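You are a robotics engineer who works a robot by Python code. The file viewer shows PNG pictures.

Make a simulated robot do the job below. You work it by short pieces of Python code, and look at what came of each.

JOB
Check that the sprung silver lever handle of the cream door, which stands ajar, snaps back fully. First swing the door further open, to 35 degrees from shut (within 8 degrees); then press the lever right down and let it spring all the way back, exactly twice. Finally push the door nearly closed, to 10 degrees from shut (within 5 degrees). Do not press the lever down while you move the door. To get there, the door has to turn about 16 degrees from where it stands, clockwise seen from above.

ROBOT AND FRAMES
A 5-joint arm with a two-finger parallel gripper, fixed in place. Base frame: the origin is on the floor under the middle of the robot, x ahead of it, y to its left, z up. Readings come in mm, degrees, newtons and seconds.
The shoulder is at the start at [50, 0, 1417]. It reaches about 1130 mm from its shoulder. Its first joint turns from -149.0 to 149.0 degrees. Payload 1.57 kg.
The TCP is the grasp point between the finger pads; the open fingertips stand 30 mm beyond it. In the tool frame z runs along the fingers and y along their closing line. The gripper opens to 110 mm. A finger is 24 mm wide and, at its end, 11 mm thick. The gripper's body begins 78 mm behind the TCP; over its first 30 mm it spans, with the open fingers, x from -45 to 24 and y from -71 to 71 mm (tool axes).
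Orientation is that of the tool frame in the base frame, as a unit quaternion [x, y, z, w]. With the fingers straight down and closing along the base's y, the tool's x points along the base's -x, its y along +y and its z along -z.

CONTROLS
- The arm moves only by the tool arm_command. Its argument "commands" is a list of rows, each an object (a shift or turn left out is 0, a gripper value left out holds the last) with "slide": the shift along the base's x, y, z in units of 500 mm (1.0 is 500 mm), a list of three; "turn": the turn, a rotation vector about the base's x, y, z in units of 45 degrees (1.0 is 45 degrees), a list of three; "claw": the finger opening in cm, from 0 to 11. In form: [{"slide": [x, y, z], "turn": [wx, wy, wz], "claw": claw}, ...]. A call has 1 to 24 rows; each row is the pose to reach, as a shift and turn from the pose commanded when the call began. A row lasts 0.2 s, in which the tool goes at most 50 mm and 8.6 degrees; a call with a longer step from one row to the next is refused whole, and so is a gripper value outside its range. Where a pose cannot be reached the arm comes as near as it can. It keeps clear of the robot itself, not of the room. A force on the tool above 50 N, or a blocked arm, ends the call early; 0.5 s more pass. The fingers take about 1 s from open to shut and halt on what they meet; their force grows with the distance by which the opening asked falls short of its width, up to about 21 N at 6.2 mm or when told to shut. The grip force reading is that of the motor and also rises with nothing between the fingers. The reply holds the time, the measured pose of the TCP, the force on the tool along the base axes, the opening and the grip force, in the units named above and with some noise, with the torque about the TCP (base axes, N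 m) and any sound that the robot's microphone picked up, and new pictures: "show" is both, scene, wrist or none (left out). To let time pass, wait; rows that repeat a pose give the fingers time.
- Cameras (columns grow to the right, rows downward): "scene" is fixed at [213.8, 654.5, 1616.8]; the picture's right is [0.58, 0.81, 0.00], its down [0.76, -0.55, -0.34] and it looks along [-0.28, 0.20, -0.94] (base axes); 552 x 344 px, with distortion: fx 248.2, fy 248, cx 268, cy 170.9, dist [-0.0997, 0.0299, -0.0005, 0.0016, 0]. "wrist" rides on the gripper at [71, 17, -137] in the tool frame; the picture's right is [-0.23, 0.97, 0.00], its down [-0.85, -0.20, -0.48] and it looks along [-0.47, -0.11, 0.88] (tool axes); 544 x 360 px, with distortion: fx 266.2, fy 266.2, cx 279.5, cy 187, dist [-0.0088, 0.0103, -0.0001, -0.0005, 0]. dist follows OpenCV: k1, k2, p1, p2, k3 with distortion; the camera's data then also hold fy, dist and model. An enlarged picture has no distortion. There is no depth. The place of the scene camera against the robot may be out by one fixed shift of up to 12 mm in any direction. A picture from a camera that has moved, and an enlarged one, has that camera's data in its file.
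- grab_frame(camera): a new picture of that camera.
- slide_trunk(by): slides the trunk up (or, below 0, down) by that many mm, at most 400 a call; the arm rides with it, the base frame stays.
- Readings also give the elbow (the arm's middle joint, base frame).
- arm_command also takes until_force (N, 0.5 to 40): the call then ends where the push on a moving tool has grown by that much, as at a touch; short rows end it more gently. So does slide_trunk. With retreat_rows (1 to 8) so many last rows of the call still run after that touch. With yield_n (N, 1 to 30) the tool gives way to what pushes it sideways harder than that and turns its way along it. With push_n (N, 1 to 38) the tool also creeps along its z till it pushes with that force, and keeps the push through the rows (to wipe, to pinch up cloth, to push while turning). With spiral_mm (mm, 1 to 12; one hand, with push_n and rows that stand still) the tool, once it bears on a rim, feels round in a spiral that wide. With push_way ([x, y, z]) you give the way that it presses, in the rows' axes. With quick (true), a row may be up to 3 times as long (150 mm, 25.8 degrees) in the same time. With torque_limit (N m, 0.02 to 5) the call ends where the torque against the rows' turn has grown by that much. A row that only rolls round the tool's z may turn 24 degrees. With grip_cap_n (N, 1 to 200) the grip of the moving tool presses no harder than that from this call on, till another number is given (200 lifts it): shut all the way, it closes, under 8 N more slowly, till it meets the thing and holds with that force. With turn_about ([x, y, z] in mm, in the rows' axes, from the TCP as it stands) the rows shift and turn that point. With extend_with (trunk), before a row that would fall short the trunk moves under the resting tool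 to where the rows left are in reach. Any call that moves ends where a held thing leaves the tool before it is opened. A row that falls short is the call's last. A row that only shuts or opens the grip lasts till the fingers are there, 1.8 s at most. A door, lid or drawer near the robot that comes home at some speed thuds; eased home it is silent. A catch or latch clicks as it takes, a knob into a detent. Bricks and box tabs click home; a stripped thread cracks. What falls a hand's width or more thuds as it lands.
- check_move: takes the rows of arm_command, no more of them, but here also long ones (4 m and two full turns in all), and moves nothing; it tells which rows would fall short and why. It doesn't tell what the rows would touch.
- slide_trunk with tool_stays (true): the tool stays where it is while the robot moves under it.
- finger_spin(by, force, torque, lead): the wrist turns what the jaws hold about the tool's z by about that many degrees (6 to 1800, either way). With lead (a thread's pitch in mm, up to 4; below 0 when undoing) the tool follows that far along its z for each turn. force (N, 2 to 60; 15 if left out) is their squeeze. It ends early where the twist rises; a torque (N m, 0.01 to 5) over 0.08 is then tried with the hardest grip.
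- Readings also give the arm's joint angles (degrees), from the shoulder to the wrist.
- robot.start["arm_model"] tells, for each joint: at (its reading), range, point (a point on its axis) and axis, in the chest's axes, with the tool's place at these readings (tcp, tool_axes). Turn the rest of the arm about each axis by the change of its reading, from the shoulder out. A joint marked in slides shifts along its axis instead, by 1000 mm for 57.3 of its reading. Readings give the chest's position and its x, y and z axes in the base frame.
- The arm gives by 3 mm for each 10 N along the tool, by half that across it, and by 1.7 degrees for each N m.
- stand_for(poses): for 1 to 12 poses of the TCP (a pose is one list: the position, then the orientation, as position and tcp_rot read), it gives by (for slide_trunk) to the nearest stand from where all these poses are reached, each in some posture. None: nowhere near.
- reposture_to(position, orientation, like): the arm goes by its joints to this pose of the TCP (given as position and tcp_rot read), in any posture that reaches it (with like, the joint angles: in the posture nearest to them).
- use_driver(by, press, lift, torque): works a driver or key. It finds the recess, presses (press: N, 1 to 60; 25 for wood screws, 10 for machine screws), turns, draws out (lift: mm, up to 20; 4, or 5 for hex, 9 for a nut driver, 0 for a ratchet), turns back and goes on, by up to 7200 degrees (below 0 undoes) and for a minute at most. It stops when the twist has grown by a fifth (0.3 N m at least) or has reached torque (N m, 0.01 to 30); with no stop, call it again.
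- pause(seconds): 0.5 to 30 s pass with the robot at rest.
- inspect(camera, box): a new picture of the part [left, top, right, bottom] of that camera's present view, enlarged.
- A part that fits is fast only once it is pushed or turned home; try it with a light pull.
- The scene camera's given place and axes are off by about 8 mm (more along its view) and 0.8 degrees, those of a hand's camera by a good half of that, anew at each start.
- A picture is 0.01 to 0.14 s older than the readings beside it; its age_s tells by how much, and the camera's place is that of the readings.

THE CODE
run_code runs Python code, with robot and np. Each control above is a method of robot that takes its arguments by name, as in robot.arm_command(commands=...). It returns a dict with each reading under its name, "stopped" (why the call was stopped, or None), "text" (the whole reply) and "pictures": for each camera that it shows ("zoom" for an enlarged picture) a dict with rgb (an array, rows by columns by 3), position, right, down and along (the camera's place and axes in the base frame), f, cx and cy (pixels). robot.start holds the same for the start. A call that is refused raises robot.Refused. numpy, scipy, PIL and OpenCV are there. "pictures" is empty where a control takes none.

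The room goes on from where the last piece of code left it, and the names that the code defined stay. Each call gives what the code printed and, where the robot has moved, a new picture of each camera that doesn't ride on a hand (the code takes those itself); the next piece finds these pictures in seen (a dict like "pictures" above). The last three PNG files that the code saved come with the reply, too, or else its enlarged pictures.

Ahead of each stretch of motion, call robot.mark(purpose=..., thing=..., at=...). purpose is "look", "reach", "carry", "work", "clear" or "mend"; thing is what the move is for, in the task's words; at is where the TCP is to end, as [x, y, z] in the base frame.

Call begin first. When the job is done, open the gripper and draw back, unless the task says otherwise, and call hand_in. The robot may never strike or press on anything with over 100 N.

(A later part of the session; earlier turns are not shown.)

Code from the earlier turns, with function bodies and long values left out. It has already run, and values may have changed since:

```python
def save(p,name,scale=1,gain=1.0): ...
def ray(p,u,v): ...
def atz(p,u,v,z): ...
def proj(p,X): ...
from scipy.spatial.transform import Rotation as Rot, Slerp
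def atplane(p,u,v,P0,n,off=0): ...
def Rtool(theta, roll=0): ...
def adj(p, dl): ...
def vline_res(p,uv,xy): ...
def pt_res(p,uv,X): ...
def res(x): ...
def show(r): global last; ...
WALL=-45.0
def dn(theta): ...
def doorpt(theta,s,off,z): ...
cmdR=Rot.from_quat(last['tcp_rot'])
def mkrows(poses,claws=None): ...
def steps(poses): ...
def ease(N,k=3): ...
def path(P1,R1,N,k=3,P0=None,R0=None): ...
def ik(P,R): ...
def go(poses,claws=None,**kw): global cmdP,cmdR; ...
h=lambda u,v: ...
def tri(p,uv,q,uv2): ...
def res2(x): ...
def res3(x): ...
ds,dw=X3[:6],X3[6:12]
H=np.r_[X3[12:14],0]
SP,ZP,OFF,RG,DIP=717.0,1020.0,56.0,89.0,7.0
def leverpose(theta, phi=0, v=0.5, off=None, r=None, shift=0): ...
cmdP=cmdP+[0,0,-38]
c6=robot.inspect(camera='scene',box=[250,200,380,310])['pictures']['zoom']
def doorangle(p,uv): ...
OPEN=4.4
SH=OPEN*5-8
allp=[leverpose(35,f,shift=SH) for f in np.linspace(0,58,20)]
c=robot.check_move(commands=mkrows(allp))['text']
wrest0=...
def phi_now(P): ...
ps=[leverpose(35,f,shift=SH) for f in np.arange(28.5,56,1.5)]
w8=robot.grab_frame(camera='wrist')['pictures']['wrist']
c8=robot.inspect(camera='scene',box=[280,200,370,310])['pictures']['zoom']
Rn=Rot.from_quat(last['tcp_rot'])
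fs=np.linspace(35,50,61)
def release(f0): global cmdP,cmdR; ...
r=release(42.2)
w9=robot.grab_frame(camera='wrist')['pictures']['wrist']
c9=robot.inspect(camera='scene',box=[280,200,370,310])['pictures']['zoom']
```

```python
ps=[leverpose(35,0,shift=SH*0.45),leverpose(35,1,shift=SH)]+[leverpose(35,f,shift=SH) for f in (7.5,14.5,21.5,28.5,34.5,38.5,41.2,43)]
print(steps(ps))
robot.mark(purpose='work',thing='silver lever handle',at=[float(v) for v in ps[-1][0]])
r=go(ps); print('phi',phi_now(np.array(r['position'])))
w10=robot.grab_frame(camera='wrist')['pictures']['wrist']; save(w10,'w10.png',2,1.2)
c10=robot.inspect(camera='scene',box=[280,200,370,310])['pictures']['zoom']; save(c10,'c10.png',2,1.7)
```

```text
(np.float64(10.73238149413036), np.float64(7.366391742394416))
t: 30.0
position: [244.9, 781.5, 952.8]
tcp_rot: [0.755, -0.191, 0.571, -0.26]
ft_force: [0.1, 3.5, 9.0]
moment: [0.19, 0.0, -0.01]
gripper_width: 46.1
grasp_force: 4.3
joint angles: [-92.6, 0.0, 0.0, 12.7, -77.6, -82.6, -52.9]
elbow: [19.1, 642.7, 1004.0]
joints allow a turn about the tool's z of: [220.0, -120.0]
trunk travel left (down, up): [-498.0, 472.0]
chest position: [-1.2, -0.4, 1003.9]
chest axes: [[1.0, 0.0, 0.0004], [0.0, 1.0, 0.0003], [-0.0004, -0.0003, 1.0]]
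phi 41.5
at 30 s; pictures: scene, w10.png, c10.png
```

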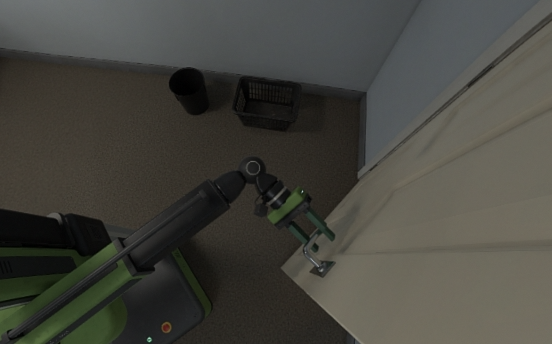

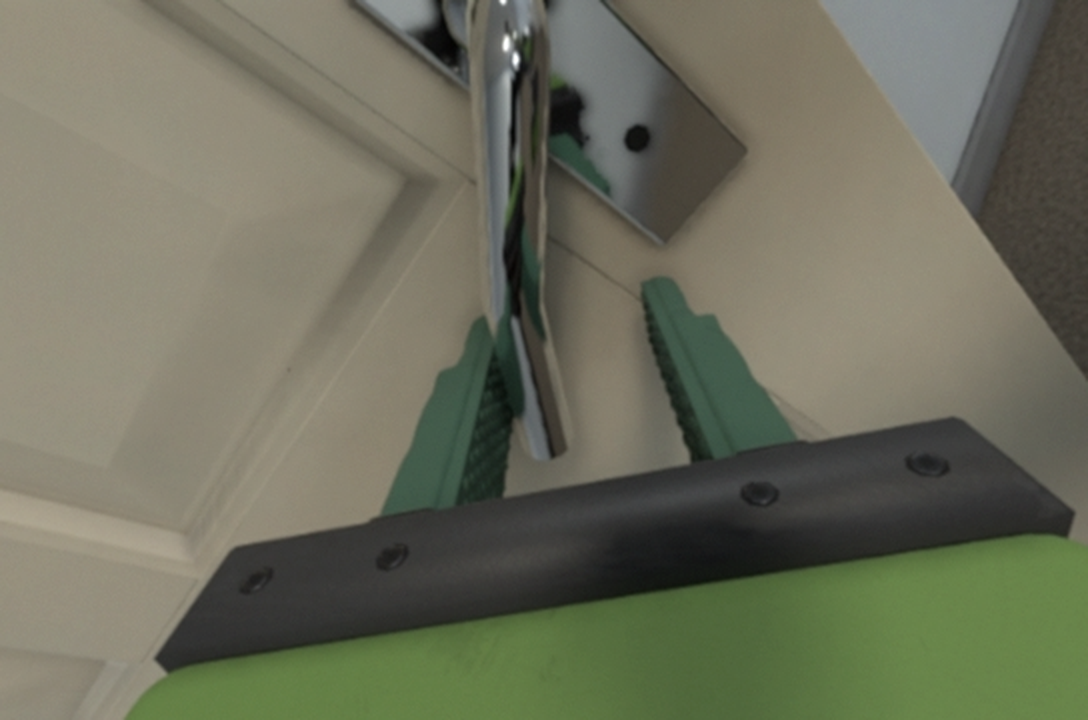

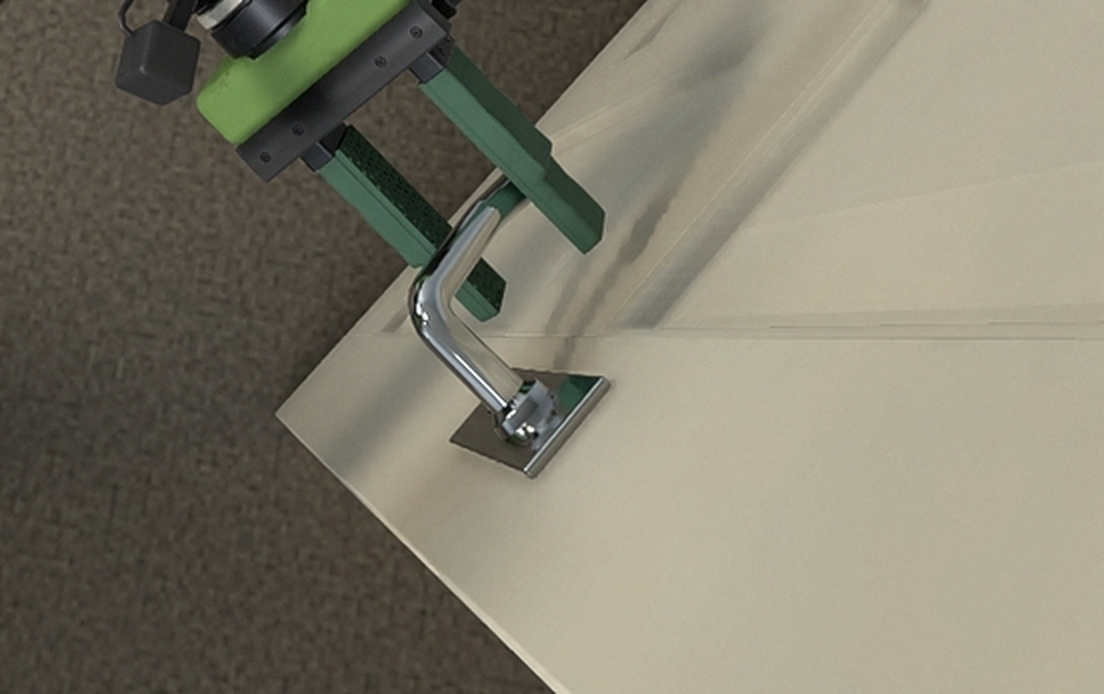

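```python
r=release(43)
w11=robot.grab_frame(camera='wrist')['pictures']['wrist']; save(w11,'w11.png',2,1.2)
c11=robot.inspect(camera='scene',box=[280,200,370,310])['pictures']['zoom']; save(c11,'c11.png',2,1.7)
print('door',doorangle(c11,h(275,414)))
ps=[leverpose(35-25.2*t) for t in ease(24,6)]
print(steps(ps),ps[-1][0],ik(*ps[-1]),robot.check_move(commands=mkrows(ps))['text'])
```

```text
(np.float64(16.445146924928714), np.float64(8.40581580051627))
t: 31.7
position: [242.4, 814.2, 1021.0]
tcp_rot: [0.553, -0.395, 0.512, -0.525]
ft_force: [-0.1, -0.7, 0.5]
moment: [-0.03, -0.02, 0.01]
gripper_width: 44.3
grasp_force: 0.0
joint angles: [-93.1, 0.0, 0.0, 14.5, -94.4, -82.9, -8.3]
elbow: [14.6, 675.2, 1002.6]
joints allow a turn about the tool's z of: [180.0, -160.0]
trunk travel left (down, up): [-498.0, 472.0]
chest position: [-1.0, -0.1, 1003.8]
chest axes: [[1.0, 0.0, 0.0002], [0.0, 1.0, -0.0001], [-0.0002, 0.0001, 1.0]]
heard: thud
door (np.float64(35.35918485584513), np.float64(779.0763891585098))
(np.float64(14.594664051523274), np.float64(1.3263157894736972)) [ 503.68  897.17 1020.5 ] [ -71.14  803.52 1002.4   -97.4   -36.17   -2.29] every row is in reach
at 32 s; pictures: scene, w11.png, c11.png
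```

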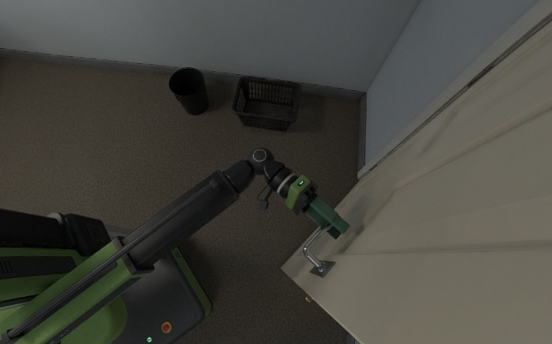

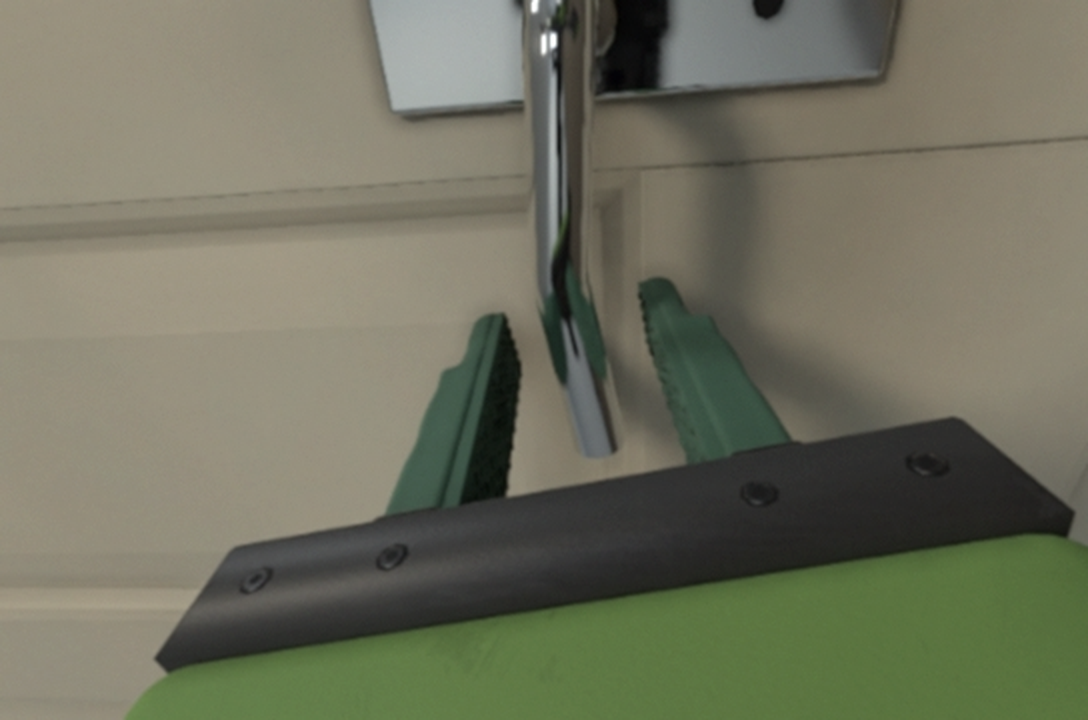

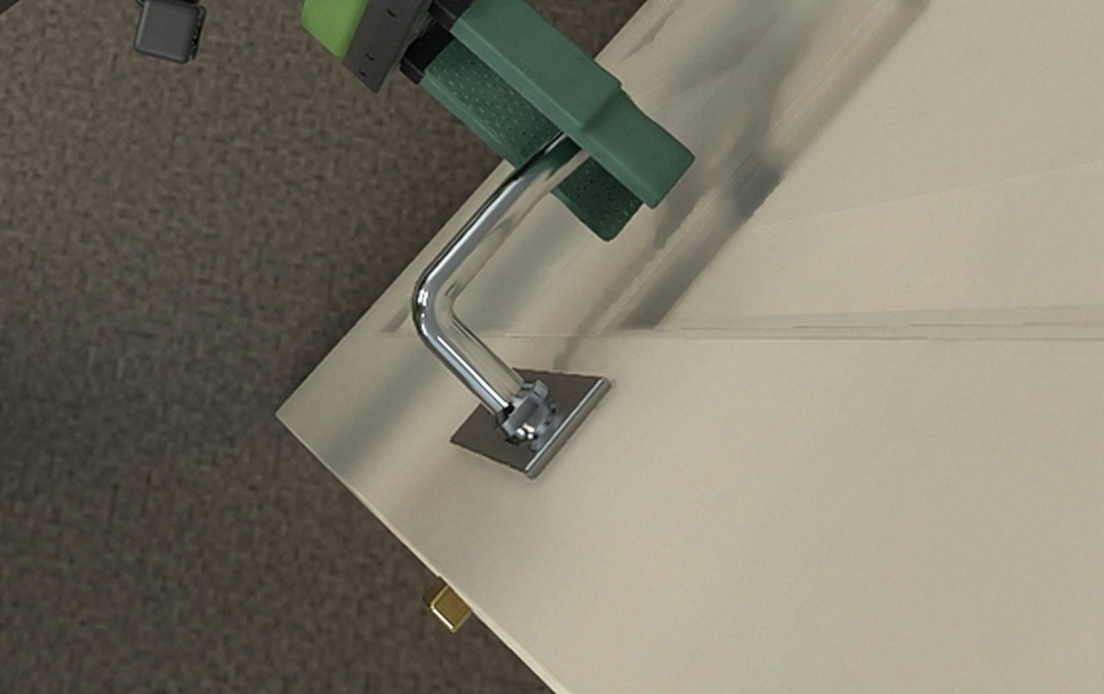

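```python
robot.mark(purpose='reach',thing='silver lever handle',at=[float(v) for v in cmdP])
r=go([(cmdP,cmdR)],0)
TE=9.7
ps=[leverpose(35+(TE-35)*t,v=0.2) for t in ease(24,6)]
if r['stopped'] is None and 12<r['gripper_width']<20:
    robot.mark(purpose='work',thing='cream door',at=[float(v) for v in ps[-1][0]])
    r=go(ps)
w12=robot.grab_frame(camera='wrist')['pictures']['wrist']; save(w12,'w12.png',2,1.2)
c12=robot.inspect(camera='scene',box=[300,240,460,344])['pictures']['zoom']; save(c12,'c12.png',2,1.7)
```

```text
t: 32.5
position: [242.1, 814.5, 1020.4]
tcp_rot: [0.553, -0.396, 0.512, -0.525]
ft_force: [0.2, -1.7, -4.3]
mean force: [0.04, -1.44, -1.8]
moment: [0.06, -0.06, -0.11]
gripper_width: 15.8
grasp_force: 21.3
joint angles: [-93.1, 0.0, 0.0, 14.5, -94.4, -83.0, -8.2]
elbow: [12.5, 672.2, 1001.2]
joints allow a turn about the tool's z of: [180.0, -160.0]
trunk travel left (down, up): [-498.0, 472.0]
chest position: [-0.8, 0.3, 1003.6]
chest axes: [[1.0, 0.0, 0.0], [0.0, 1.0, -0.0006], [0.0, 0.0006, 1.0]]
t: 37.7
position: [504.4, 900.7, 1019.5]
tcp_rot: [0.627, -0.262, 0.384, -0.626]
ft_force: [-2.2, 2.3, -4.2]
moment: [0.1, 0.01, 0.12]
gripper_width: 15.8
grasp_force: 20.7
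joint angles: [-71.0, 0.0, 0.0, 16.3, -97.7, -35.7, -2.5]
elbow: [282.2, 666.0, 1002.7]
joints allow a turn about the tool's z of: [170.0, -170.0]
trunk travel left (down, up): [-498.0, 472.0]
chest position: [-0.1, 1.7, 1003.0]
chest axes: [[1.0, 0.0, -0.0002], [0.0, 1.0, -0.0012], [0.0002, 0.0012, 1.0]]
at 38 s; pictures: scene, w12.png, c12.png
```

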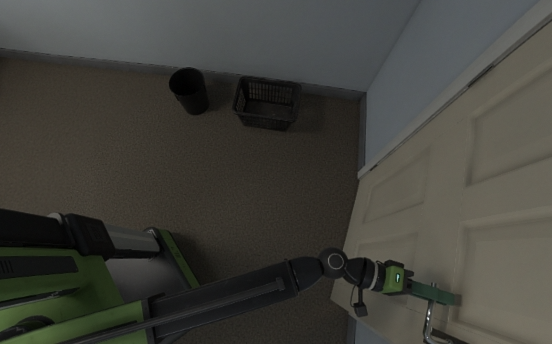

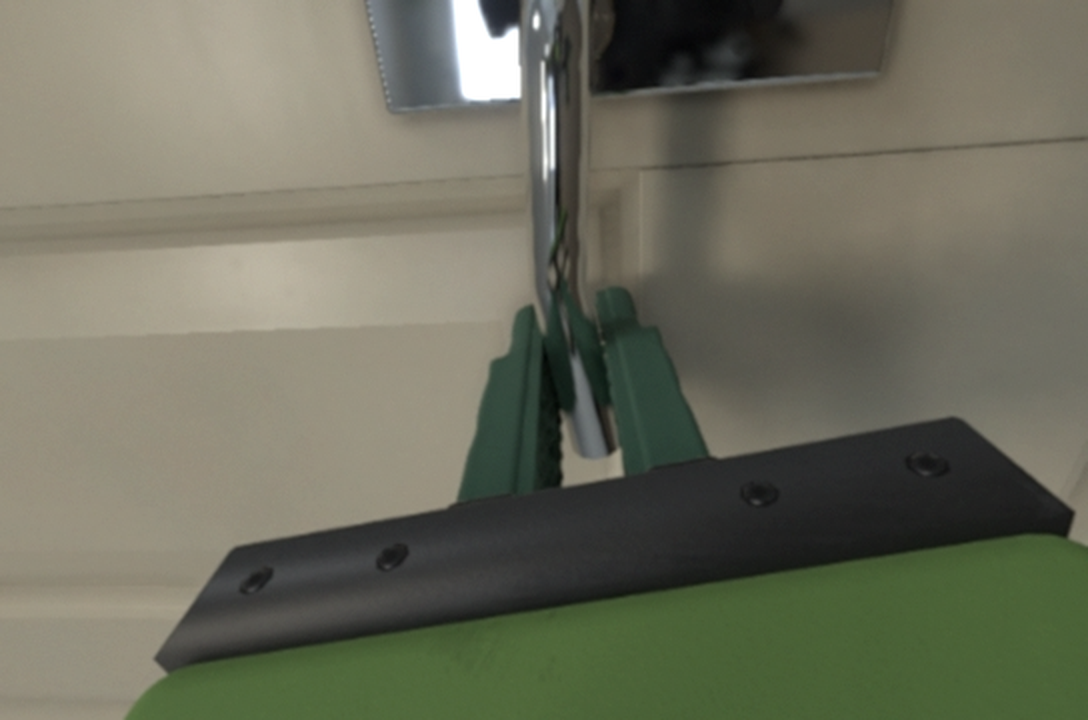

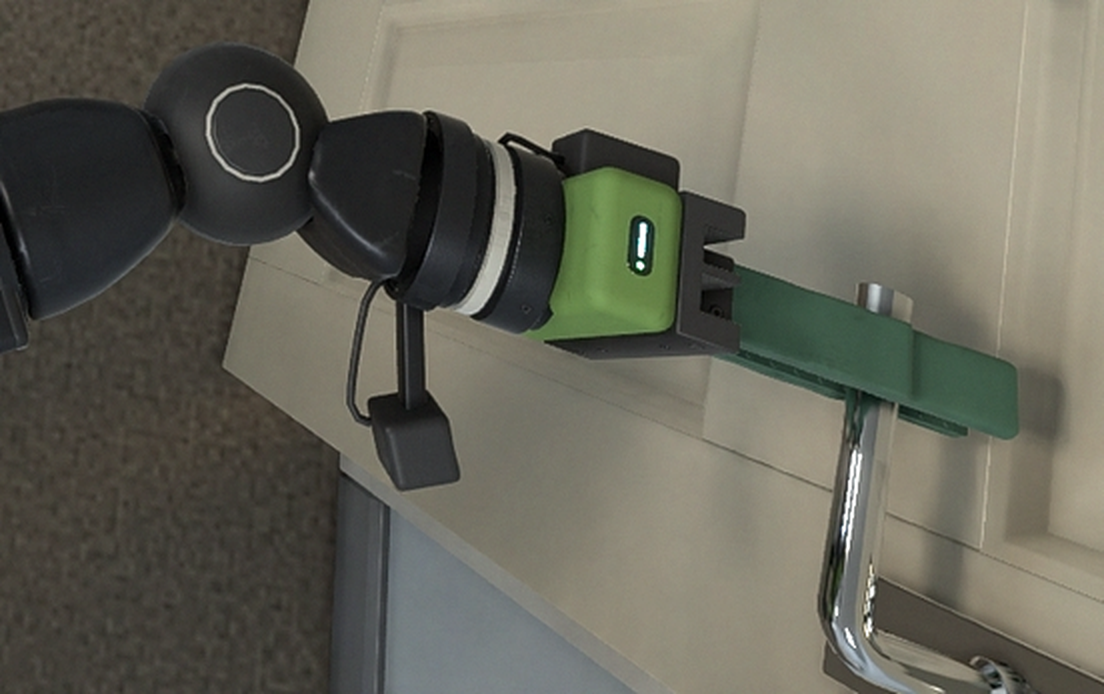

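```python
a_=doorangle(c12,h(222,365)); print('door',a_)
if abs(a_[0]-10)<2:
    ps=[leverpose(TE,v=0.2,off=OFF+190*t) for t in ease(8,3)]
    c=robot.check_move(commands=mkrows(ps))['text']; print(c,steps(ps))
    if c.startswith('every'):
        robot.mark(purpose='clear',thing='silver lever handle',at=[float(v) for v in ps[-1][0]])
        r=go([(cmdP,cmdR)],5)
        r=go(ps,np.linspace(6,11,len(ps)))
w13=robot.grab_frame(camera='wrist')['pictures']['wrist']; save(w13,'w13.png',2,1.2)
c13=robot.inspect(camera='scene',box=[300,240,460,344])['pictures']['zoom']; save(c13,'c13.png',2,1.7)
```

```text
door (np.float64(10.048738865112533), np.float64(776.2458982697995))
every row is in reach (np.float64(31.66666666666668), np.float64(0.0))
t: 39.0
position: [503.9, 898.4, 1021.3]
tcp_rot: [0.627, -0.262, 0.384, -0.626]
ft_force: [0.1, -0.1, -0.4]
mean force: [-0.08, 0.14, -2.51]
moment: [0.0, 0.02, 0.0]
gripper_width: 49.6
grasp_force: 0.1
joint angles: [-71.0, 0.0, 0.0, 16.3, -97.7, -35.6, -2.6]
elbow: [282.2, 666.0, 1002.7]
joints allow a turn about the tool's z of: [170.0, -170.0]
trunk travel left (down, up): [-498.0, 472.0]
chest position: [0.3, 0.1, 1002.1]
chest axes: [[1.0, 0.0, 0.0002], [0.0, 1.0, 0.0], [-0.0002, 0.0, 1.0]]
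t: 41.2
position: [350.1, 786.9, 1021.1]
tcp_rot: [0.627, -0.262, 0.385, -0.624]
ft_force: [-0.3, -1.0, 0.7]
moment: [0.0, 0.01, 0.0]
gripper_width: 109.5
grasp_force: 0.0
joint angles: [-80.6, 0.0, 0.0, 7.9, -96.1, -45.1, -4.6]
elbow: [137.2, 550.5, 1002.6]
joints allow a turn about the tool's z of: [170.0, -160.0]
trunk travel left (down, up): [-498.0, 472.0]
chest position: [0.3, 0.2, 1002.1]
chest axes: [[1.0, 0.0, 0.0002], [0.0, 1.0, -0.0001], [-0.0002, 0.0001, 1.0]]
at 41 s; pictures: scene, w13.png, c13.png
```

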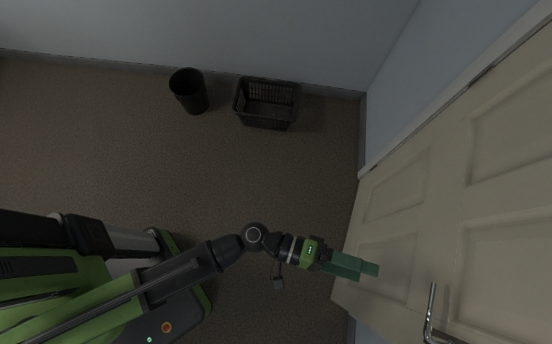

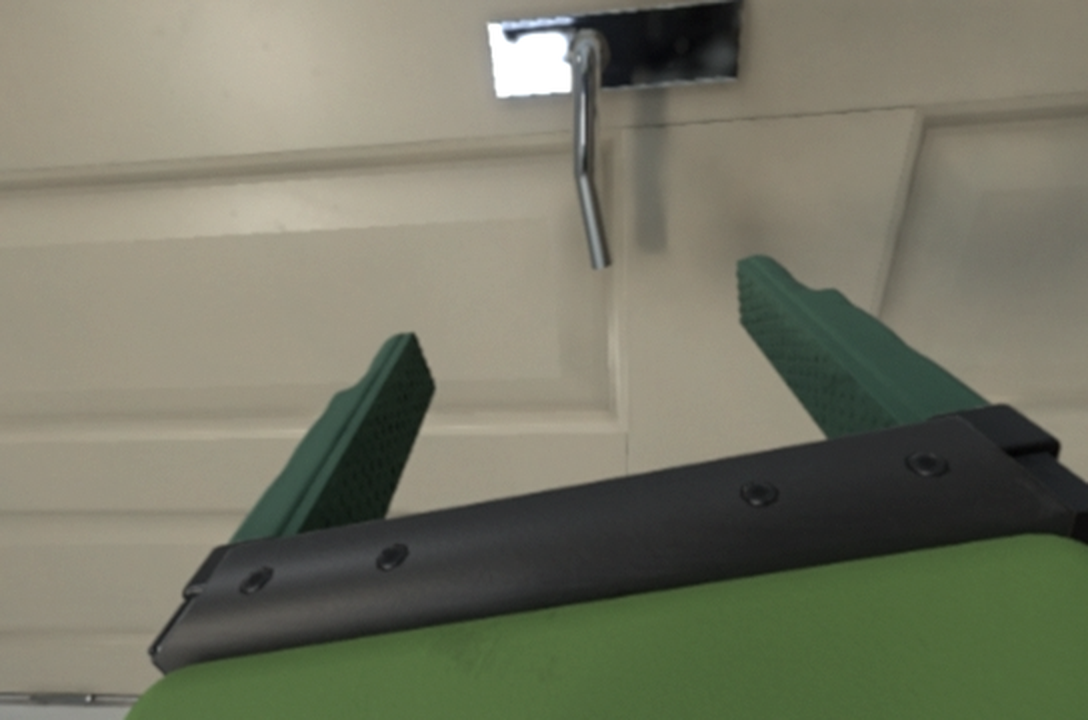

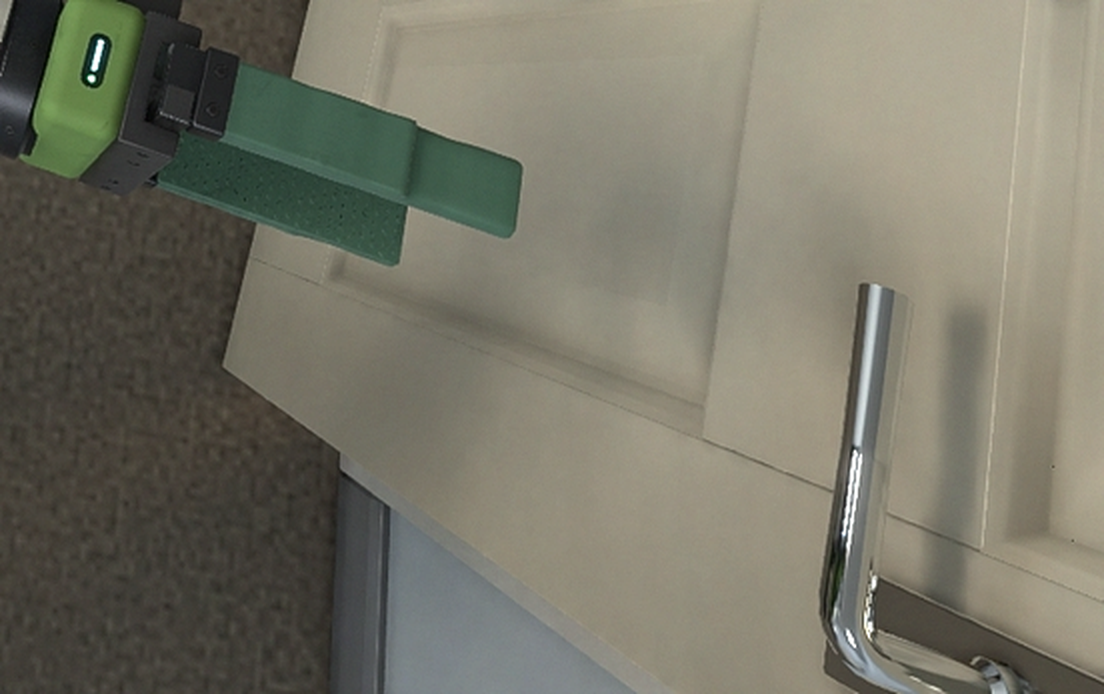

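Request:
hand_in()

```text
Handed in.
```

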